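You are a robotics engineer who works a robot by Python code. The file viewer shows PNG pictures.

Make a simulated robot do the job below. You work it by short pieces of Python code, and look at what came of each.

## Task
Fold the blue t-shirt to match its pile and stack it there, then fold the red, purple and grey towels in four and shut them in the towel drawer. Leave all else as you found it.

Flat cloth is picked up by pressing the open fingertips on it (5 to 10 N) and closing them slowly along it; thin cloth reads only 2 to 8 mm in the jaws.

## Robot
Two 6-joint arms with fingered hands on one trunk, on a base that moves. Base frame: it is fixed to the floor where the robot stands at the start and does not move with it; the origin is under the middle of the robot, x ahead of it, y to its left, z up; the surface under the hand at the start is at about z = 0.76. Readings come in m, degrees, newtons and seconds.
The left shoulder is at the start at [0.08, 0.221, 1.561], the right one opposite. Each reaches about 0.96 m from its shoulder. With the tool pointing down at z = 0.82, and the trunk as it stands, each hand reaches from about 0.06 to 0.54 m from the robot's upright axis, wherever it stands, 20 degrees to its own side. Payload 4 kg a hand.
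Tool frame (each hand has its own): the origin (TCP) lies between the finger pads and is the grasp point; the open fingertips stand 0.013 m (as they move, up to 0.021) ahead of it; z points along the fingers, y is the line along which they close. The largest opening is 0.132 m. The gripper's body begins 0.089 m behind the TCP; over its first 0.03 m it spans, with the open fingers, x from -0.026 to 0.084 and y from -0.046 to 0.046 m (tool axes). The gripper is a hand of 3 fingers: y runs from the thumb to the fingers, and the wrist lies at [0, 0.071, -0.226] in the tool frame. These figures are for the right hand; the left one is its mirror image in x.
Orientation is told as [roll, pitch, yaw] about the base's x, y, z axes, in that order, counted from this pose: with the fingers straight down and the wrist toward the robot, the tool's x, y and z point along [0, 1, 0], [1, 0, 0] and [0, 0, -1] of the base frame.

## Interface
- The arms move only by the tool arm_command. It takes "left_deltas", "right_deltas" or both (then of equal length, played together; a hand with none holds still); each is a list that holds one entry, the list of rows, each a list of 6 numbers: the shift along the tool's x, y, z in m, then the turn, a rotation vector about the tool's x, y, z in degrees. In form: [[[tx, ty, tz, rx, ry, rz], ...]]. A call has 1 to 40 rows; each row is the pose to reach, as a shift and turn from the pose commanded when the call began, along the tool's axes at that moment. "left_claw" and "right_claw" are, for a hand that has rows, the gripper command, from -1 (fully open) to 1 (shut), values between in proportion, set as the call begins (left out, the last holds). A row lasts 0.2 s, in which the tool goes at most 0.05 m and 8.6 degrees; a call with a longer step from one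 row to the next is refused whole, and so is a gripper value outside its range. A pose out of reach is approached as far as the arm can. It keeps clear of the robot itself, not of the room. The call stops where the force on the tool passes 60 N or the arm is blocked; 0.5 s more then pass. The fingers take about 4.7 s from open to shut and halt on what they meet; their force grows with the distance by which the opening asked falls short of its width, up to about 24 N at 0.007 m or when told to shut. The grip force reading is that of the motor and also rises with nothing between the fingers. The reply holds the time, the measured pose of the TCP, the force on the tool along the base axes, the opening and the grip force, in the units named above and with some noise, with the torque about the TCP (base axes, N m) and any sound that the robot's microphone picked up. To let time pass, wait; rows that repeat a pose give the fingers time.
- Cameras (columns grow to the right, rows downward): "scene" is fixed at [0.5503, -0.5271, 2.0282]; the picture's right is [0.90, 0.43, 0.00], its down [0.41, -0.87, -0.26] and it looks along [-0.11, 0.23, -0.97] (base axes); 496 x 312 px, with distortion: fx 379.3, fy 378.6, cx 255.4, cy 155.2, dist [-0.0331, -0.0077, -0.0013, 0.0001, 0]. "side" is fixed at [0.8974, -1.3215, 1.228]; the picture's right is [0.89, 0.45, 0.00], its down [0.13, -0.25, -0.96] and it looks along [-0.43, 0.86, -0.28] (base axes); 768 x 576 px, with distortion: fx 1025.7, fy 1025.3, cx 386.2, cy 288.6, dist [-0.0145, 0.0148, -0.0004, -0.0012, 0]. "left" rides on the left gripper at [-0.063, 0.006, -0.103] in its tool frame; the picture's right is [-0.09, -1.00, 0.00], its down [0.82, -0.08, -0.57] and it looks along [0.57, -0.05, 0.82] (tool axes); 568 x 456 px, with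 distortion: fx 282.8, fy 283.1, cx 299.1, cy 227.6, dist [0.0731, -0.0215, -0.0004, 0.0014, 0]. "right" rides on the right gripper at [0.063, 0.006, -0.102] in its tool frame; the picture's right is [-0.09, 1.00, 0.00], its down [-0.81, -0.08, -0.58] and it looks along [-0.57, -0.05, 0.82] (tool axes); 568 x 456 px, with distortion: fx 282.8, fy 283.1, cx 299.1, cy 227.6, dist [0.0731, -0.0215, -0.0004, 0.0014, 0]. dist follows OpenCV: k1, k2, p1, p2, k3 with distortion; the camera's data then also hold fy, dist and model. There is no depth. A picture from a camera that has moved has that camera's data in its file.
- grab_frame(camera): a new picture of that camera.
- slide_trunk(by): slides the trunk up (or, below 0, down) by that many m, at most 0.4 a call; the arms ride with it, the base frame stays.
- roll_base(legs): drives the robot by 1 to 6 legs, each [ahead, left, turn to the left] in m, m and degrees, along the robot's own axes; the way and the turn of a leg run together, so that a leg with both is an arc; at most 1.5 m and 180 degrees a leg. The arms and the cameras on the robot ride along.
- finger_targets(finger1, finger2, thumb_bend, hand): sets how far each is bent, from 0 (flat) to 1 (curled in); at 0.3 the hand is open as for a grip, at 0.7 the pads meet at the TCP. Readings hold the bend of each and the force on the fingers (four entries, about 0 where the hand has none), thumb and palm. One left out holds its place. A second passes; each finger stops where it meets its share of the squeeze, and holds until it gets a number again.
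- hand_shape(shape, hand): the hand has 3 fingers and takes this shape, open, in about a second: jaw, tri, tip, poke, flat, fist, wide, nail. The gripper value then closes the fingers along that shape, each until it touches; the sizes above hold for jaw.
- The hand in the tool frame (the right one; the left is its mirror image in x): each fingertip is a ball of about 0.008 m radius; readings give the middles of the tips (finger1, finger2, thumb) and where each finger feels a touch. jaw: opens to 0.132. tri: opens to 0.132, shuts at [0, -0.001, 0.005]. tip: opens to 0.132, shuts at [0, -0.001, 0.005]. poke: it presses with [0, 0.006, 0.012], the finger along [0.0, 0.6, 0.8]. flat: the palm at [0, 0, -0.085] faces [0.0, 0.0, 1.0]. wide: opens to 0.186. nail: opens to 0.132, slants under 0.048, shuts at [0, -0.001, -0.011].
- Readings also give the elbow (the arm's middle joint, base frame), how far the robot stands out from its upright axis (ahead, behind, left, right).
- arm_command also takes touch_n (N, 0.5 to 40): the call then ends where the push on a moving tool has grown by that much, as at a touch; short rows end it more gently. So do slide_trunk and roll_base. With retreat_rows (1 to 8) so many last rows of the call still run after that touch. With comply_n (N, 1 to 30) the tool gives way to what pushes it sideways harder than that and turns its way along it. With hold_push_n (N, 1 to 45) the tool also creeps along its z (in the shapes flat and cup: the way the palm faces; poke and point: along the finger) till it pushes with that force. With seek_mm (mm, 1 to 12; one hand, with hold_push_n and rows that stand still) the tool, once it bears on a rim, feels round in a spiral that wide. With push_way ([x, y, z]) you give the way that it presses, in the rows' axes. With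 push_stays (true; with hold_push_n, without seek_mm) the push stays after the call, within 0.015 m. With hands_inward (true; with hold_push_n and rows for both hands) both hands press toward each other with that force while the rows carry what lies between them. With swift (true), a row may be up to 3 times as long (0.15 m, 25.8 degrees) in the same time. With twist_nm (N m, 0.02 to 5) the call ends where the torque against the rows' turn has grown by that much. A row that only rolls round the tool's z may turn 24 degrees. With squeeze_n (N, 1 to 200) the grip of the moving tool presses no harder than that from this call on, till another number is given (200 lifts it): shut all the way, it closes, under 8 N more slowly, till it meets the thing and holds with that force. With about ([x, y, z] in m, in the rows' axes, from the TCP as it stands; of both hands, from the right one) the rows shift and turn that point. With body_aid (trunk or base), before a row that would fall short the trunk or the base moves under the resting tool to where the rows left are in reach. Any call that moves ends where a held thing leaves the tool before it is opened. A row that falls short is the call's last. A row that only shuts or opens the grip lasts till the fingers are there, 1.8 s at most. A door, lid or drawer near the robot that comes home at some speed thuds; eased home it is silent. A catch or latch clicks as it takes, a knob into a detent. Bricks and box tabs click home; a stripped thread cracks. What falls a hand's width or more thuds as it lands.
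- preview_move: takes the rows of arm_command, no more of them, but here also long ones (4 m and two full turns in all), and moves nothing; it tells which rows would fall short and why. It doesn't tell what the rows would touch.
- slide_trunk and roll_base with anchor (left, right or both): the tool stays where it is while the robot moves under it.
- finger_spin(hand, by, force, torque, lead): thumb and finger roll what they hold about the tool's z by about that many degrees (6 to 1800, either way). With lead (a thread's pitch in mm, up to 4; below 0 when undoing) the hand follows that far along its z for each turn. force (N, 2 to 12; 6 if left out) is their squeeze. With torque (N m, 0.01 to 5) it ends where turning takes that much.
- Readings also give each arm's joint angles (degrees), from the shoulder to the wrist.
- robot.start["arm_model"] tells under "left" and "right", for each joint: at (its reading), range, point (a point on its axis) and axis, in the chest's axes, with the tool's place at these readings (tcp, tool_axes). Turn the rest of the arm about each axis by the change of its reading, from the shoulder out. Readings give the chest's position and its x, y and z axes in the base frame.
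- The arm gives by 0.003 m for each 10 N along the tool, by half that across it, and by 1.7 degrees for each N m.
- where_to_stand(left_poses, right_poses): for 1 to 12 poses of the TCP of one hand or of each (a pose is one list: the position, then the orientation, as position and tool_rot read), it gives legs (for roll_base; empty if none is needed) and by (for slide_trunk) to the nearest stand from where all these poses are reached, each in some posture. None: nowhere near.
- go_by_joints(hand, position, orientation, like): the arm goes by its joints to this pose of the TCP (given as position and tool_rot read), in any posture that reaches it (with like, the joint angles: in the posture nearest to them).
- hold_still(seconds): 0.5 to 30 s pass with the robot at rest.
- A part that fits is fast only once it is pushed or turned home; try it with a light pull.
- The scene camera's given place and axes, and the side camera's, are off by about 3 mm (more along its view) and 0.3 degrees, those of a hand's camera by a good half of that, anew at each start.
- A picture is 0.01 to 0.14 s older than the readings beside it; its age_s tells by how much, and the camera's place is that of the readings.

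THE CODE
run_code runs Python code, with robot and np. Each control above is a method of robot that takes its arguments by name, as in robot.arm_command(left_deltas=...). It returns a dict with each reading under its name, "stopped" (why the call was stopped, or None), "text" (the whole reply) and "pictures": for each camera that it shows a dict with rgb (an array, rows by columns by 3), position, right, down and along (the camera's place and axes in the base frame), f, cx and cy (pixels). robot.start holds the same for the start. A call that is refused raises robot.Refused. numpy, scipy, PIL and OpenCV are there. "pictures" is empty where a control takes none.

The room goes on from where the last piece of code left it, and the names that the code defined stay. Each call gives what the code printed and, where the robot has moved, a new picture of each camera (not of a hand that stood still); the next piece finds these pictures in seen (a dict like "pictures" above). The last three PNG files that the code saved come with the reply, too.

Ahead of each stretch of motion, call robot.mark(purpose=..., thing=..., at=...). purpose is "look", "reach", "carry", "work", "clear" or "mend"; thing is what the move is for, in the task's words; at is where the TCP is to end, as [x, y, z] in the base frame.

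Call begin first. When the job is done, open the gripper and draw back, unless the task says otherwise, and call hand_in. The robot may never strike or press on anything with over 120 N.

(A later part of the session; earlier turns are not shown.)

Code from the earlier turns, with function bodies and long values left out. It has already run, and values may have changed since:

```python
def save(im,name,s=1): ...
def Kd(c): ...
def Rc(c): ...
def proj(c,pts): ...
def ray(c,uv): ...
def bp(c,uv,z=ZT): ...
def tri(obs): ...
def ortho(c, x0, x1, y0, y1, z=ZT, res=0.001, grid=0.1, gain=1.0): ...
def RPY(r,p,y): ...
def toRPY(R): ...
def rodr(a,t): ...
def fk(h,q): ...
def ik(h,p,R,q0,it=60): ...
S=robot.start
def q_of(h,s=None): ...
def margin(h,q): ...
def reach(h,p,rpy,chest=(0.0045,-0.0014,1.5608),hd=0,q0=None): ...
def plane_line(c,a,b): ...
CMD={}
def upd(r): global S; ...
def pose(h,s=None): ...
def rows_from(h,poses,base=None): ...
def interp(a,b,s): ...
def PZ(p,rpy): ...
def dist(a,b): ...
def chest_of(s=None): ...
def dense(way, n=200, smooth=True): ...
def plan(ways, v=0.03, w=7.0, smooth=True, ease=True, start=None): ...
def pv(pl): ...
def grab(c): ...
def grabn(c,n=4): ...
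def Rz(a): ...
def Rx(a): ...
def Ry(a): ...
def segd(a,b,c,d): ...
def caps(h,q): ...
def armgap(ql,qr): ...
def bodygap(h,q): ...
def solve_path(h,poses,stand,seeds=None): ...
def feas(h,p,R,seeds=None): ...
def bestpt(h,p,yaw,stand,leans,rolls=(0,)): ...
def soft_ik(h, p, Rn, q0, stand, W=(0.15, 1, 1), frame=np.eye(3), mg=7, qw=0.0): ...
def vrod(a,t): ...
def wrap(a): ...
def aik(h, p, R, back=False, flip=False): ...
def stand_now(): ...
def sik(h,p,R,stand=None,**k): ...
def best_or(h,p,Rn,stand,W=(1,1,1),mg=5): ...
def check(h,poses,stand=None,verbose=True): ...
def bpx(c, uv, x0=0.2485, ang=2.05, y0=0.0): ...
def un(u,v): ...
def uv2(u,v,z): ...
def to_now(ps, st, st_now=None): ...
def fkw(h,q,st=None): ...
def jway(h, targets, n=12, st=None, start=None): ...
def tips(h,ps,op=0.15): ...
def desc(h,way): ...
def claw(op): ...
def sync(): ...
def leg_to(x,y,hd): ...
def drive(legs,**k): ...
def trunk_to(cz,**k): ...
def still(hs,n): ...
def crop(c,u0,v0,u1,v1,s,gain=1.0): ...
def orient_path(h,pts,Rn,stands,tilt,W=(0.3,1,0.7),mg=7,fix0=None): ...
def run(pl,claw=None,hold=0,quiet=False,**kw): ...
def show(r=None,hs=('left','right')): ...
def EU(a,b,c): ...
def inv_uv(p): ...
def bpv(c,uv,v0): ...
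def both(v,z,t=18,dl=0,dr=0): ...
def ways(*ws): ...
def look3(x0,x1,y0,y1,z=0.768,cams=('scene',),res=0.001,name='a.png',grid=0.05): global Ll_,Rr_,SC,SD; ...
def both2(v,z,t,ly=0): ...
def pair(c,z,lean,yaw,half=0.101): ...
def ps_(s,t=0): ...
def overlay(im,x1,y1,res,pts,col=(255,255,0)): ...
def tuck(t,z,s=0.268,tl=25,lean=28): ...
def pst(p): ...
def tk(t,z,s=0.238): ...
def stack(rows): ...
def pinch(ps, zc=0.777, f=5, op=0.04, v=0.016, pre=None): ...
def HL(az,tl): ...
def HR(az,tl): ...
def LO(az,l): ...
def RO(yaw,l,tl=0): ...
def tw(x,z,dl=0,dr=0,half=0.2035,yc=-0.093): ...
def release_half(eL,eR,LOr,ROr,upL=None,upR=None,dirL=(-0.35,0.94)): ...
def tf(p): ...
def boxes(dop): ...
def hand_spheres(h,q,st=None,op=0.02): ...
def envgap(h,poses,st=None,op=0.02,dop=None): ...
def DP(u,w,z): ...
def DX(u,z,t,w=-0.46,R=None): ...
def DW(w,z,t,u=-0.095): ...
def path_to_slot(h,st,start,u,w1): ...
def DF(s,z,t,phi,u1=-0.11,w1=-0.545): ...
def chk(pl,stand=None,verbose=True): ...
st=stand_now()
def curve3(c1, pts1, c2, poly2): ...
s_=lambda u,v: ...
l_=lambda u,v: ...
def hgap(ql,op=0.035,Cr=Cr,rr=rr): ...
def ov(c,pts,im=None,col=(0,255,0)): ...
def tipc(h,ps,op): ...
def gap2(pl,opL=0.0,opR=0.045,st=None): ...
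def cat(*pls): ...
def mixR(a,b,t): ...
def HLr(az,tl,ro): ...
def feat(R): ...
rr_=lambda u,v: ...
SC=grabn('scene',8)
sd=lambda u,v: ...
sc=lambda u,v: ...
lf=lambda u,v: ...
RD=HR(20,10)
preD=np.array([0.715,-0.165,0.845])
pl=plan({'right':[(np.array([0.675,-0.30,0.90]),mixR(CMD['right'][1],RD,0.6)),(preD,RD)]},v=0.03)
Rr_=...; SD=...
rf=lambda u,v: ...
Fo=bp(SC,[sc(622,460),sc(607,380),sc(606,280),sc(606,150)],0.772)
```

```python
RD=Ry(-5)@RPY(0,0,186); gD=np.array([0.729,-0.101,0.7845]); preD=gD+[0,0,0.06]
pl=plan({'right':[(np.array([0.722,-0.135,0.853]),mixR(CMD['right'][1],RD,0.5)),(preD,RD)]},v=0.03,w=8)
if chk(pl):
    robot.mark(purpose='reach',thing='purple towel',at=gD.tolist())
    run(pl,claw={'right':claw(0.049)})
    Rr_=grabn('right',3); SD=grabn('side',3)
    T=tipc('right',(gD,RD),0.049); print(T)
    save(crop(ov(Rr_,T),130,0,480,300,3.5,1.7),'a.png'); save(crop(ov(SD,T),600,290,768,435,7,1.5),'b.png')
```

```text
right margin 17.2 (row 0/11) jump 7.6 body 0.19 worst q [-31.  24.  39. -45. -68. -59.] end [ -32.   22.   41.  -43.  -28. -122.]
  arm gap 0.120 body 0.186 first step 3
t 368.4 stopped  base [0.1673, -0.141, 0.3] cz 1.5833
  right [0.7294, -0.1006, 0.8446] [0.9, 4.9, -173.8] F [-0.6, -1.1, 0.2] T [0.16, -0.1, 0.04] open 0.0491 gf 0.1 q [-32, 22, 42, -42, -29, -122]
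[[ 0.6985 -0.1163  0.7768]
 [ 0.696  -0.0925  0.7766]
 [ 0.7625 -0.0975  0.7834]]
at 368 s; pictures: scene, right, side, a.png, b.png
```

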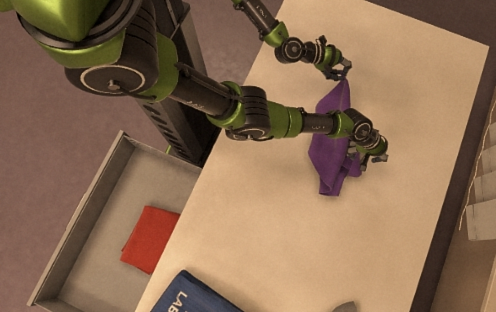

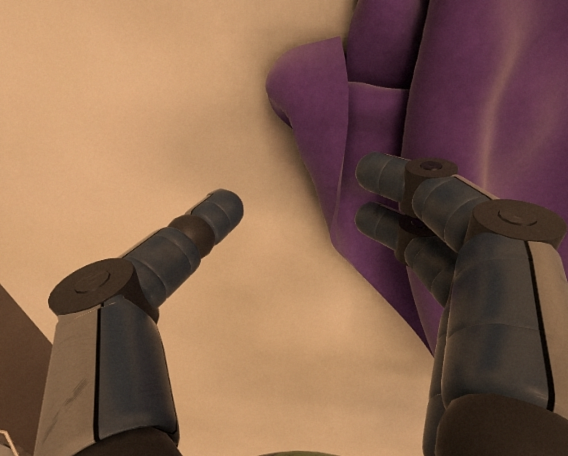

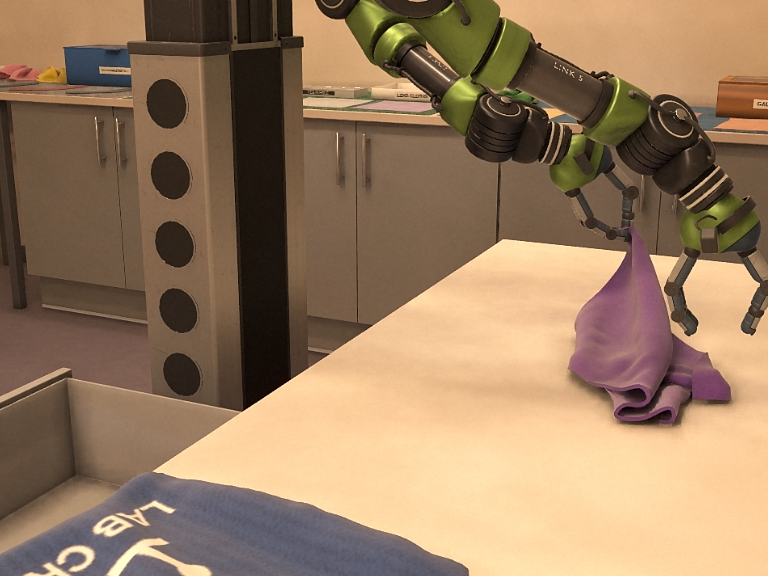

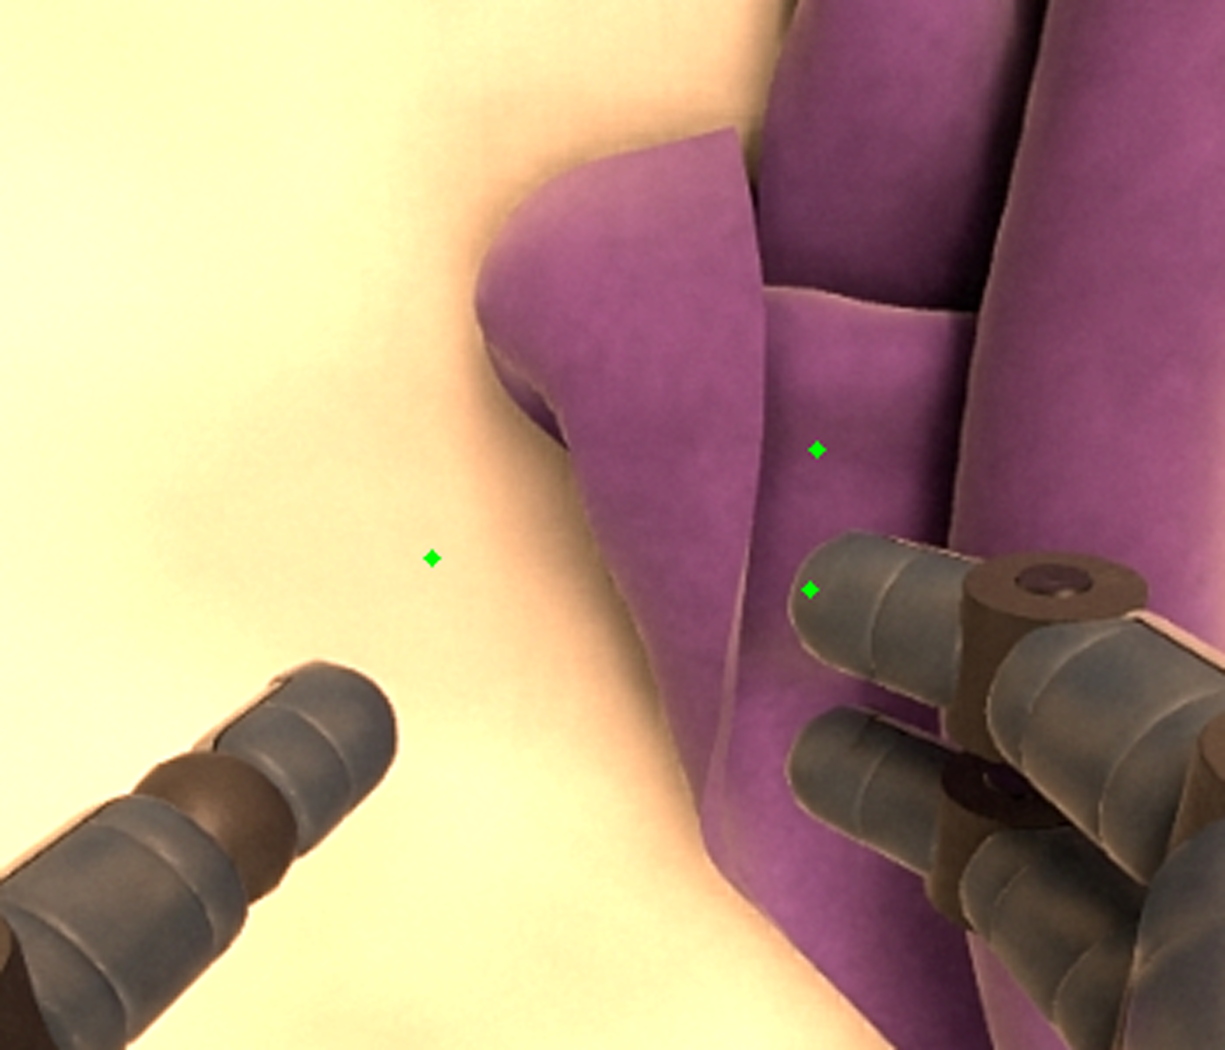

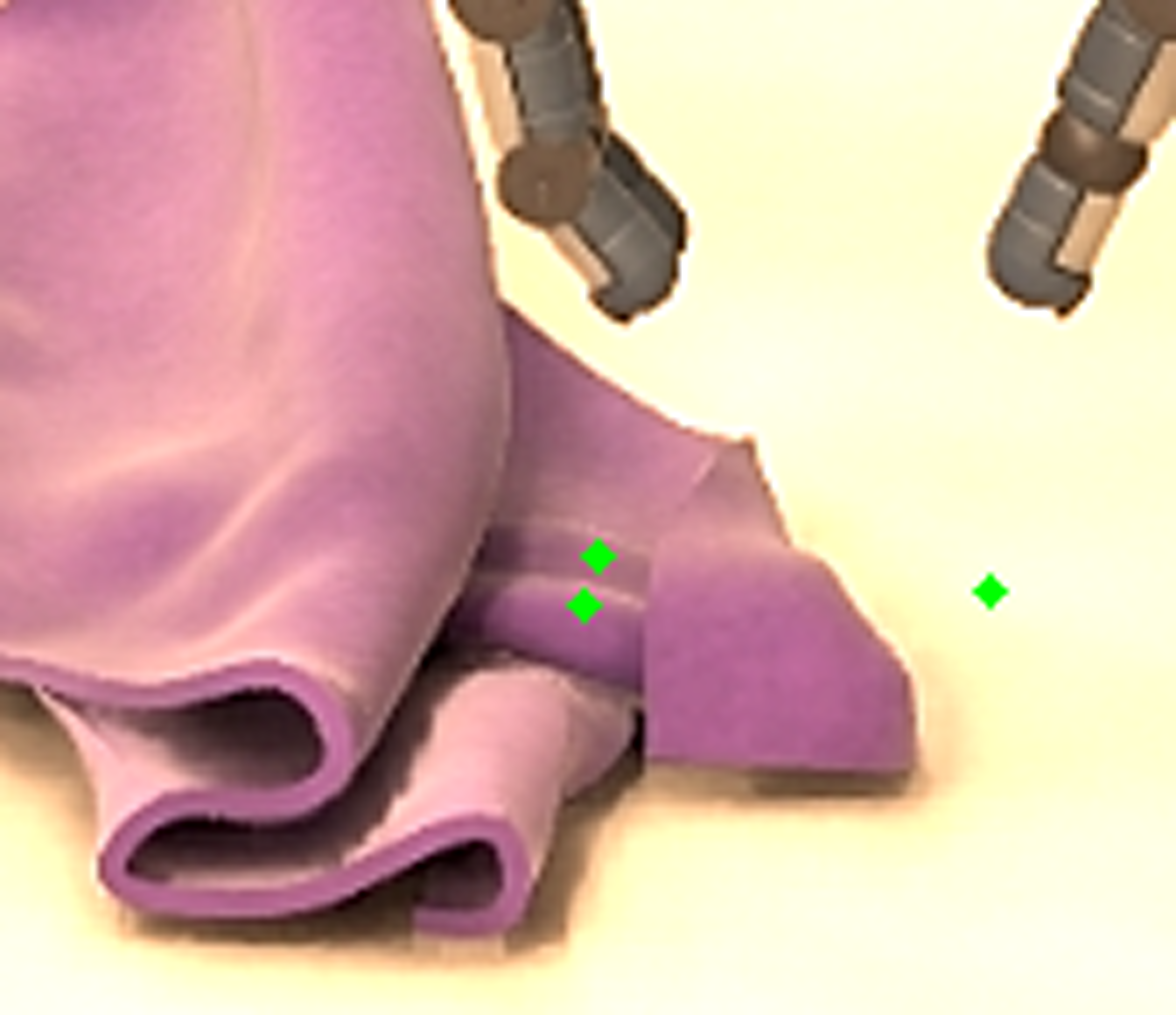

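```python
r=trunk_to(1.5383,anchor='left'); show()
gD=np.array([0.7265,-0.105,0.7835])
pl=plan({'right':[(np.array([0.726,-0.104,0.795]),RD),(gD,RD)]},v=0.008,ease=False)
print(chk(pl))
SD=grabn('side',2); Rr_=grabn('right',2)
save(crop(Rr_,130,0,480,300,3.5,1.7),'a.png'); save(crop(SD,600,290,768,435,7,1.5),'b.png')
```

```text
t 369.8 stopped  base [0.1673, -0.141, 0.3] cz 1.5379
  left [0.5548, 0.1153, 0.8949] [5.9, 34.9, -148.4] F [0.9, -0.1, -0.4] T [-0.01, 0.04, 0.0] open 0.0 gf 24.1 q [-19, -31, 100, -91, -43, -70]
  right [0.7287, -0.1, 0.7996] [0.8, 4.9, -173.8] F [0.2, -0.6, 0.8] T [0.09, 0.06, 0.03] open 0.0491 gf 0.1 q [-33, 22, 42, -42, -29, -122]
right margin 12.4 (row 2/3) jump 3.7 body 0.19 worst q [ -32.   24.   34.  -49.  -25. -115.] end [ -32.   24.   34.  -49.  -25. -115.]
  arm gap 0.117 body 0.192 first step 1
True
at 370 s; pictures: scene, right, side, a.png, b.png
```

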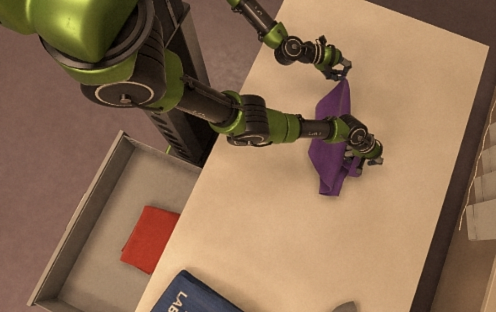

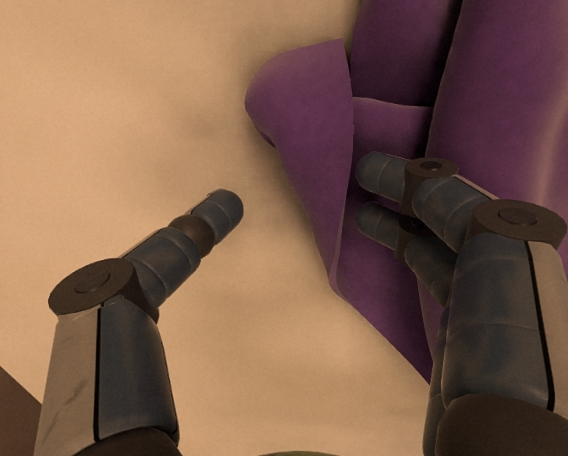

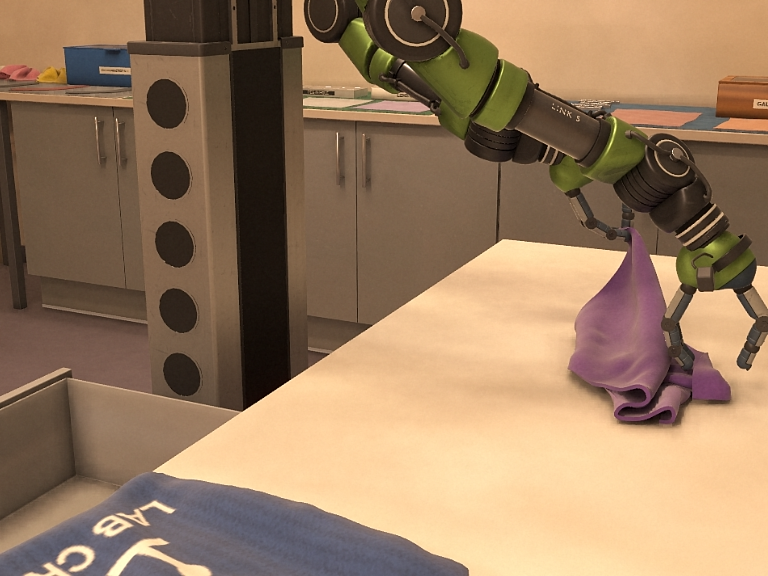

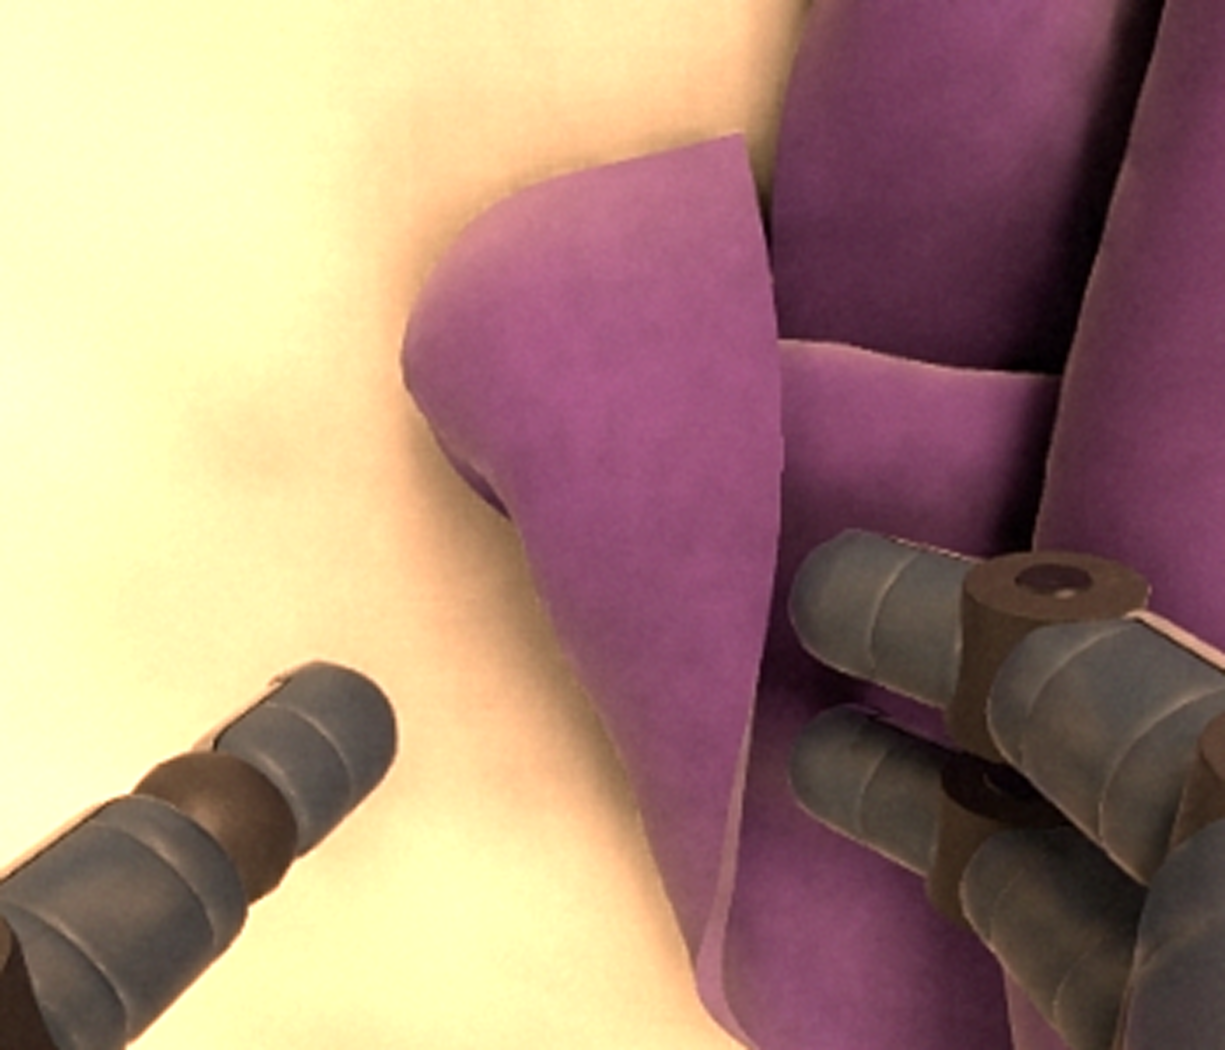

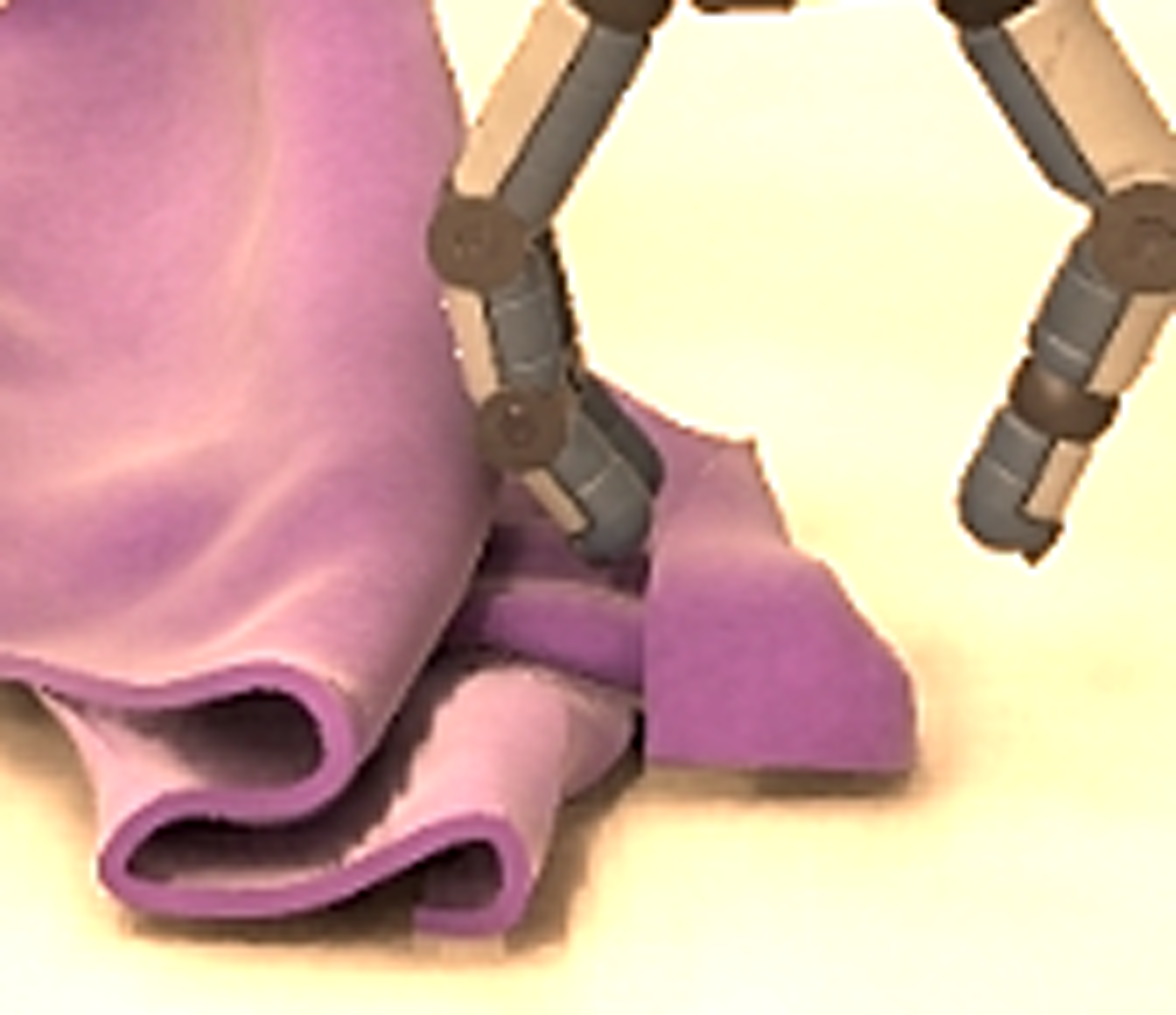

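```python
run(pl)
SD=grabn('side',2); Rr_=grabn('right',2)
save(stack([[crop(Rr_,200,0,450,300,3,1.7),crop(SD,640,330,768,425,6,1.5)]]),'a.png')
```

```text
t 370.9 stopped  base [0.1673, -0.141, 0.3] cz 1.538
  right [0.7269, -0.1048, 0.7854] [0.4, 4.9, -174.2] F [-1.3, -0.7, 5.1] T [0.1, 0.12, 0.03] open 0.0495 gf 0.1 q [-32, 23, 37, -47, -26, -117]
at 371 s; pictures: scene, right, side, a.png
```

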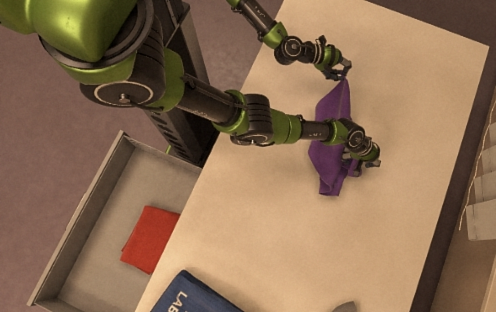

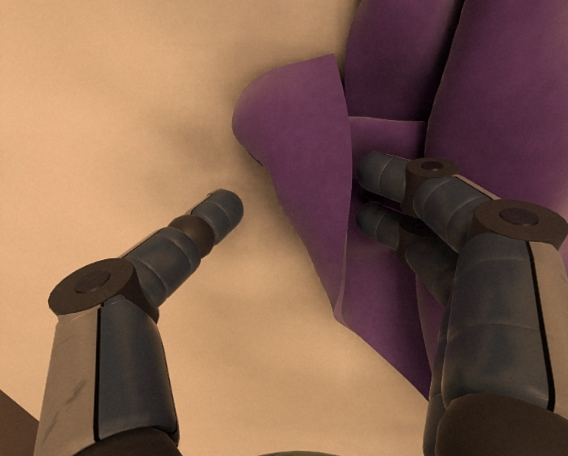

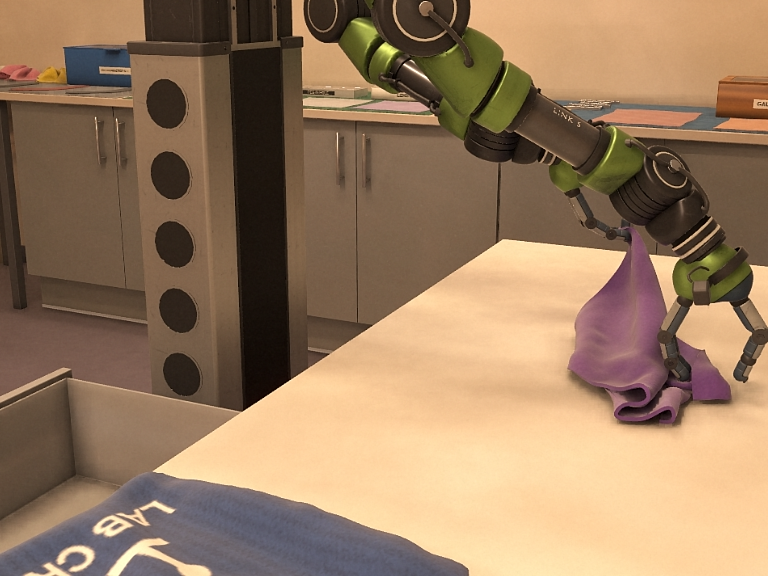

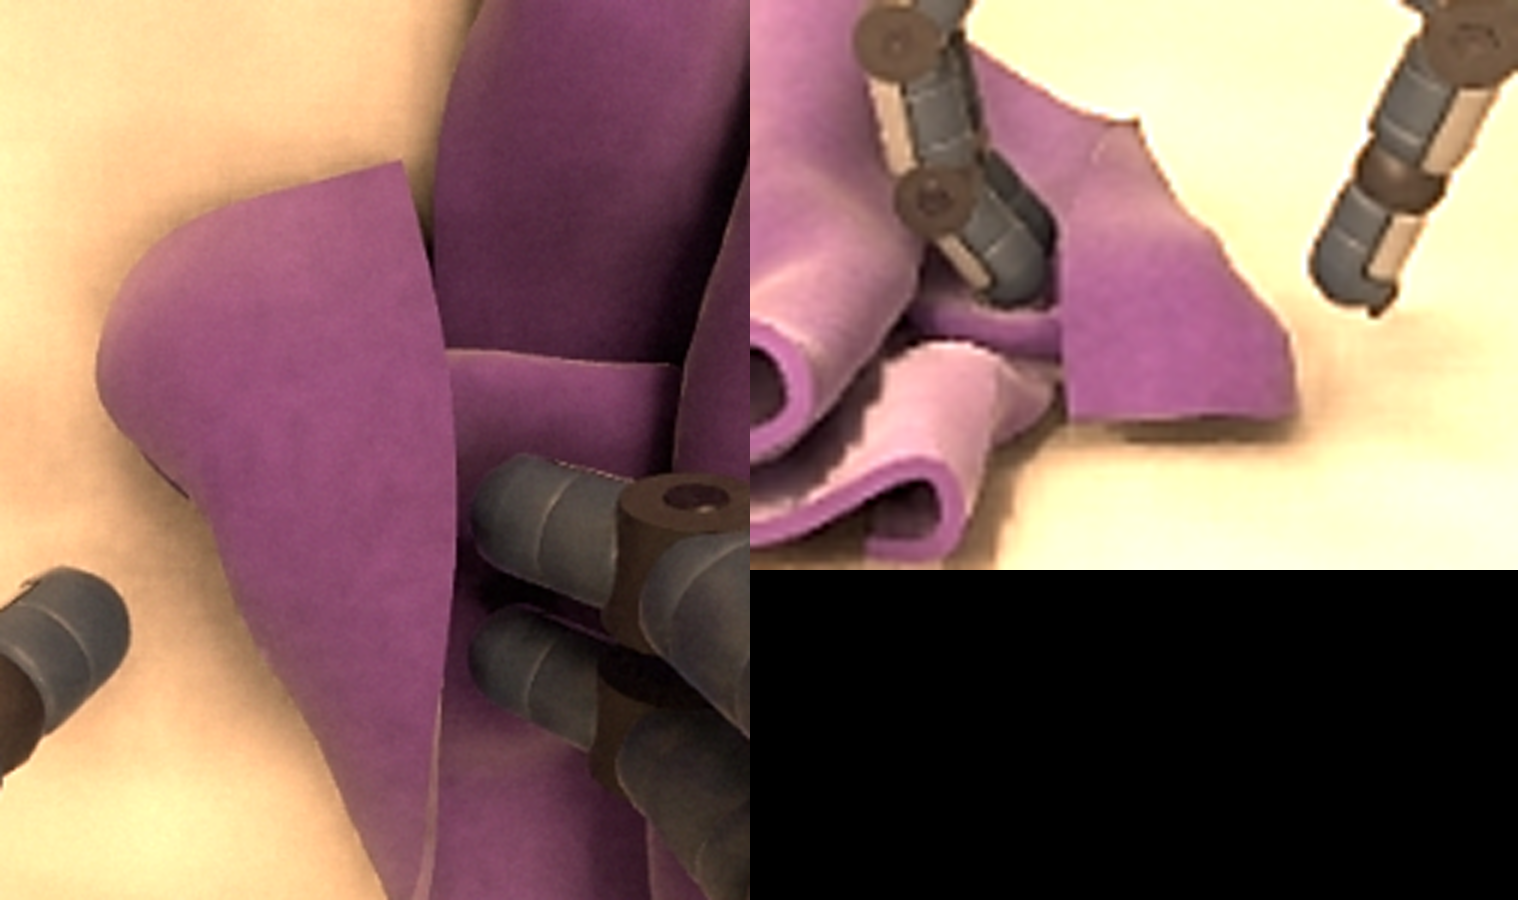

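```python
p1=np.array([0.727,-0.106,0.7865])
run({'right':[(p1,RD)]*2+[(p1+[0.001,-0.001,0.0],RD),(p1+[0.002,-0.002,0.0],RD),(p1+[0.003,-0.003,0.0],RD)]},claw={'right':claw(0.022)})
SD=grabn('side',2); Rr_=grabn('right',2)
save(stack([[crop(Rr_,200,0,450,300,3,1.7),crop(SD,640,330,768,425,6,1.5)]]),'a.png')
```

```text
t 372.6 stopped  base [0.1674, -0.141, 0.3] cz 1.5379
  right [0.7305, -0.1091, 0.7864] [0.4, 5.0, -174.2] F [-0.3, -0.2, 1.1] T [0.05, -0.04, 0.01] open 0.0117 gf 1.9 q [-31, 23, 38, -46, -26, -118]
at 373 s; pictures: scene, right, side, a.png
```

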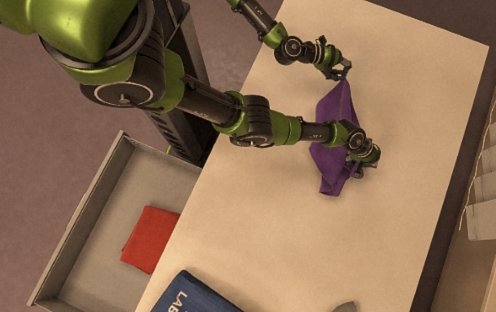

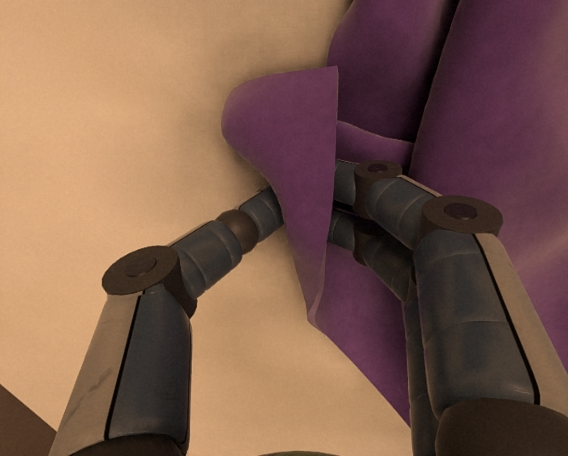

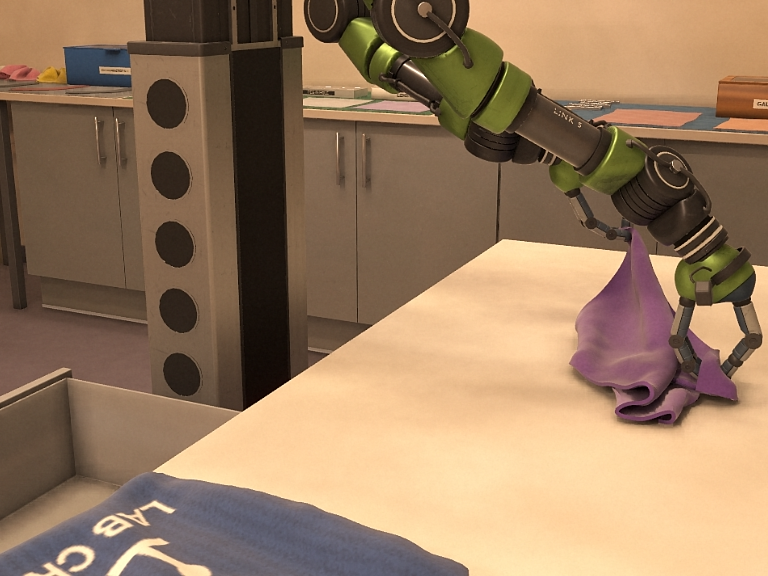

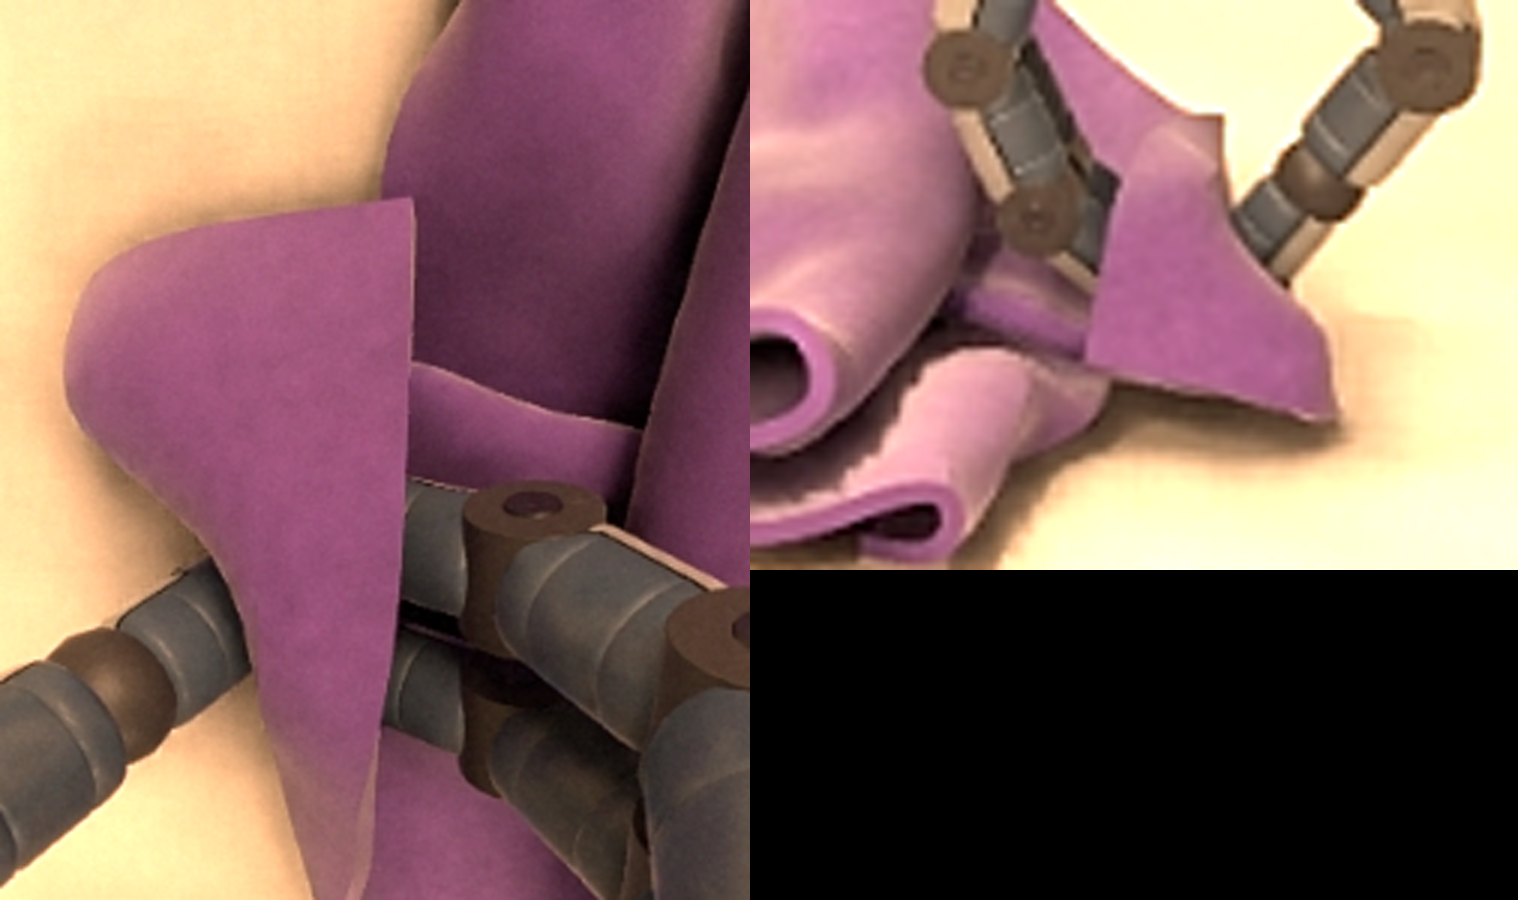

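```python
p2=CMD['right'][0]; d_=np.array([0.004,-0.02,0.004])
run({'right':[(p2+d_*t,RD) for t in (0.25,0.6,0.9,1.0)]},quiet=True)
Rr_=grabn('right',2); im1=crop(Rr_,200,0,450,300,3,1.7)
run(still(['right'],3),claw={'right':1})
SD=grabn('side',2); Rr_=grabn('right',2)
save(stack([[im1,crop(Rr_,200,0,450,300,3,1.7)],[crop(SD,640,330,768,425,6,1.5)]]),'a.png')
```

```text
t 375.0 stopped  base [0.1673, -0.141, 0.3] cz 1.5379
  right [0.7337, -0.1291, 0.7902] [0.4, 5.0, -174.2] F [-0.3, -0.4, 0.5] T [0.07, 0.0, 0.03] open 0.0082 gf 24.1 q [-29, 20, 43, -41, -26, -125]
at 375 s; pictures: scene, right, side, a.png
```

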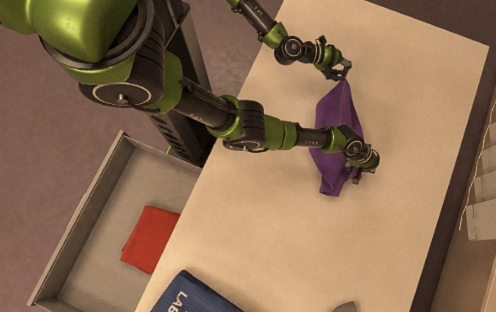

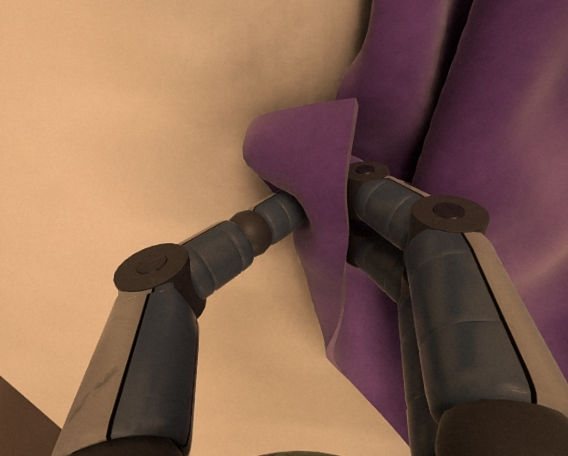

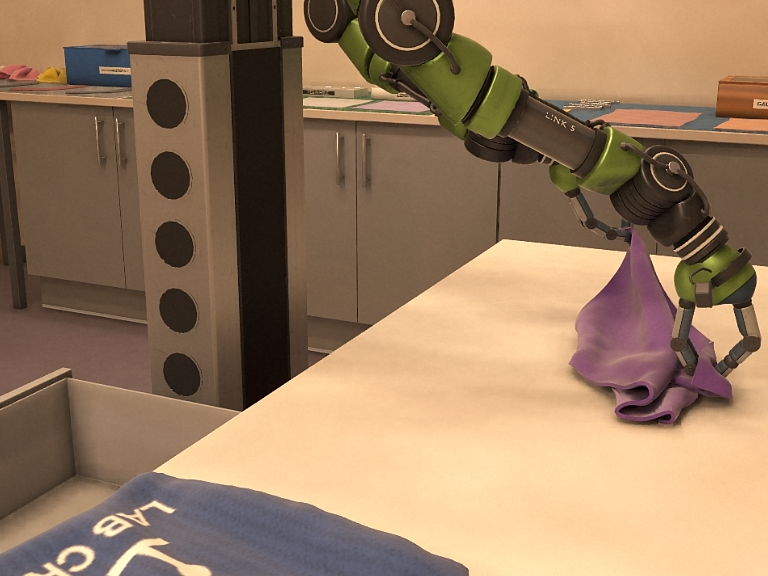

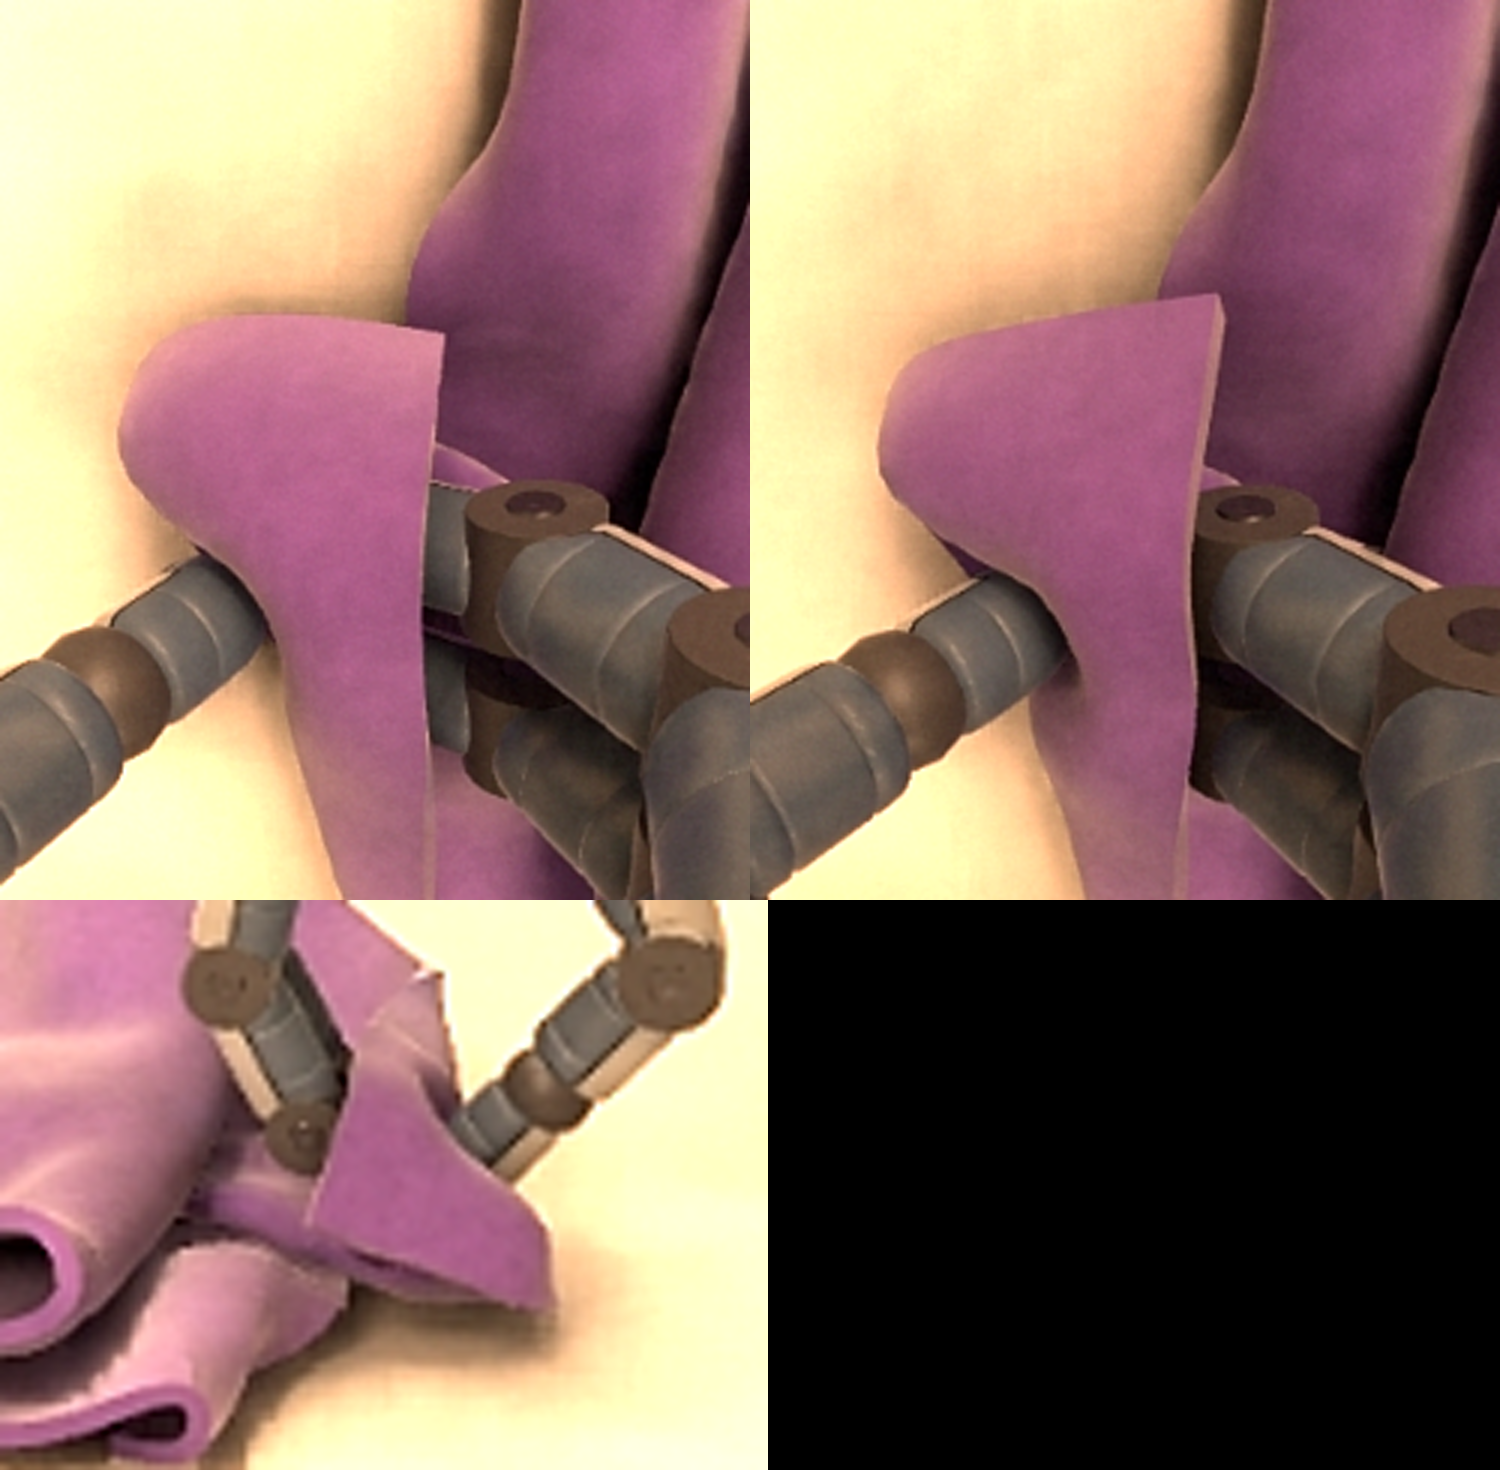

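```python
def ROl(yaw,l,tl=0): return Ry(-l)@Rx(-tl)@RPY(0,0,-yaw)
yc=-0.14
def tp(x,z,l,half=0.18,yaw=160,dl=0,dr=0,yl=None):
    return {'left':(np.array([x+dl,yc+half,z]),ROl(yl or yaw,l)),'right':(np.array([x+dr,yc-half,z]),RO(yaw,l))}
for x,z,l in ((0.72,1.07,10),(0.72,1.07,20),(0.62,0.98,10),(0.54,0.9,5),(0.72,0.79,3)):
    w=tp(x,z,l,0.19); print(x,z,l,[(sik(h,*w[h])[1].round(0),sik(h,*w[h])[0].round(0)) for h in w])
W=ways({'left':(np.array([0.60,0.10,0.95]),mixR(CMD['left'][1],ROl(160,20),0.3)),'right':(np.array([0.735,-0.165,0.86]),RO(180,7))},
       {'left':(np.array([0.68,0.06,1.03]),mixR(CMD['left'][1],ROl(160,20),0.7)),'right':(np.array([0.728,-0.26,0.985]),RO(168,13))},tp(0.72,1.075,18,0.177))
pl=plan(W,v=0.028); print(chk(pl),[round(float(np.linalg.norm(a[0]-b[0])),3) for a,b in zip(pl['left'],pl['right'])])
```

```text
0.72 1.07 10 [(array([21.]), array([[  -9.,    2.,  114.,  -20.,  -71., -151.]])), (array([20.]), array([[  -8.,    1.,  114.,  -20.,  -70., -152.]]))]
0.72 1.07 20 [(array([27.]), array([[ -10.,   -4.,  117.,  -25.,  -59., -145.]])), (array([26.]), array([[  -8.,   -5.,  117.,  -24.,  -58., -146.]]))]
0.62 0.98 10 [(array([31.]), array([[ -12.,  -16.,  116.,  -26.,  -57., -141.]])), (array([30.]), array([[ -11.,  -17.,  116.,  -25.,  -57., -142.]]))]
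0.54 0.9 5 [(array([37.]), array([[ -16.,  -25.,  110.,  -30.,  -51., -132.]])), (array([36.]), array([[ -14.,  -25.,  111.,  -29.,  -50., -133.]]))]
0.72 0.79 3 [(array([37.]), array([[  -9.,    9.,   59.,  -34.,  -33., -128.]])), (array([37.]), array([[  -7.,    9.,   59.,  -33.,  -33., -130.]]))]
left margin 26.8 (row 13/14) jump 10.2 body 0.09 worst q [ -12.   -2.  117.  -25.  -63. -145.] end [ -12.   -2.  117.  -25.  -63. -145.]
right margin 24.5 (row 0/14) jump 10.1 body 0.13 worst q [ -29.   19.   47.  -39.  -28. -127.] end [ -10.   -3.  117.  -24.  -62. -146.]
  arm gap 0.102 body 0.094 first step 6
True [0.318, 0.314, 0.312, 0.31, 0.311, 0.312, 0.316, 0.32, 0.325, 0.331, 0.337, 0.344, 0.351, 0.354]
at 375 s; pictures: none, as the robot has not moved
```

```python
robot.mark(purpose='work',thing='purple towel',at=[0.72,yc-0.177,1.075])
run(pl)
SD=grabn('side',2); Rr_=grabn('right',2); Ll_=grabn('left',2); SC=grabn('scene',3)
save(stack([[crop(Rr_,150,0,450,300,2,1.7),crop(Ll_,150,0,450,300,2,1.3)],[crop(SD,560,60,768,460,2,1.4),crop(SC,300,90,430,260,5,1.4)]]),'a.png')
```

```text
t 378.5 stopped  base [0.1673, -0.141, 0.3] cz 1.5379
  left [0.7204, 0.0368, 1.0756] [6.6, 16.8, -159.1] F [0.6, -0.7, 0.0] T [0.06, 0.04, 0.02] open 0.0 gf 23.9 q [-12, -3, 118, -25, -63, -146]
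  right [0.7187, -0.3187, 1.074] [-6.8, 16.7, 158.9] F [0.0, 0.2, -0.7] T [0.0, 0.0, -0.02] open 0.0082 gf 23.8 q [-10, -4, 118, -24, -62, -146]
at 379 s; pictures: scene, right, left, side, a.png
```

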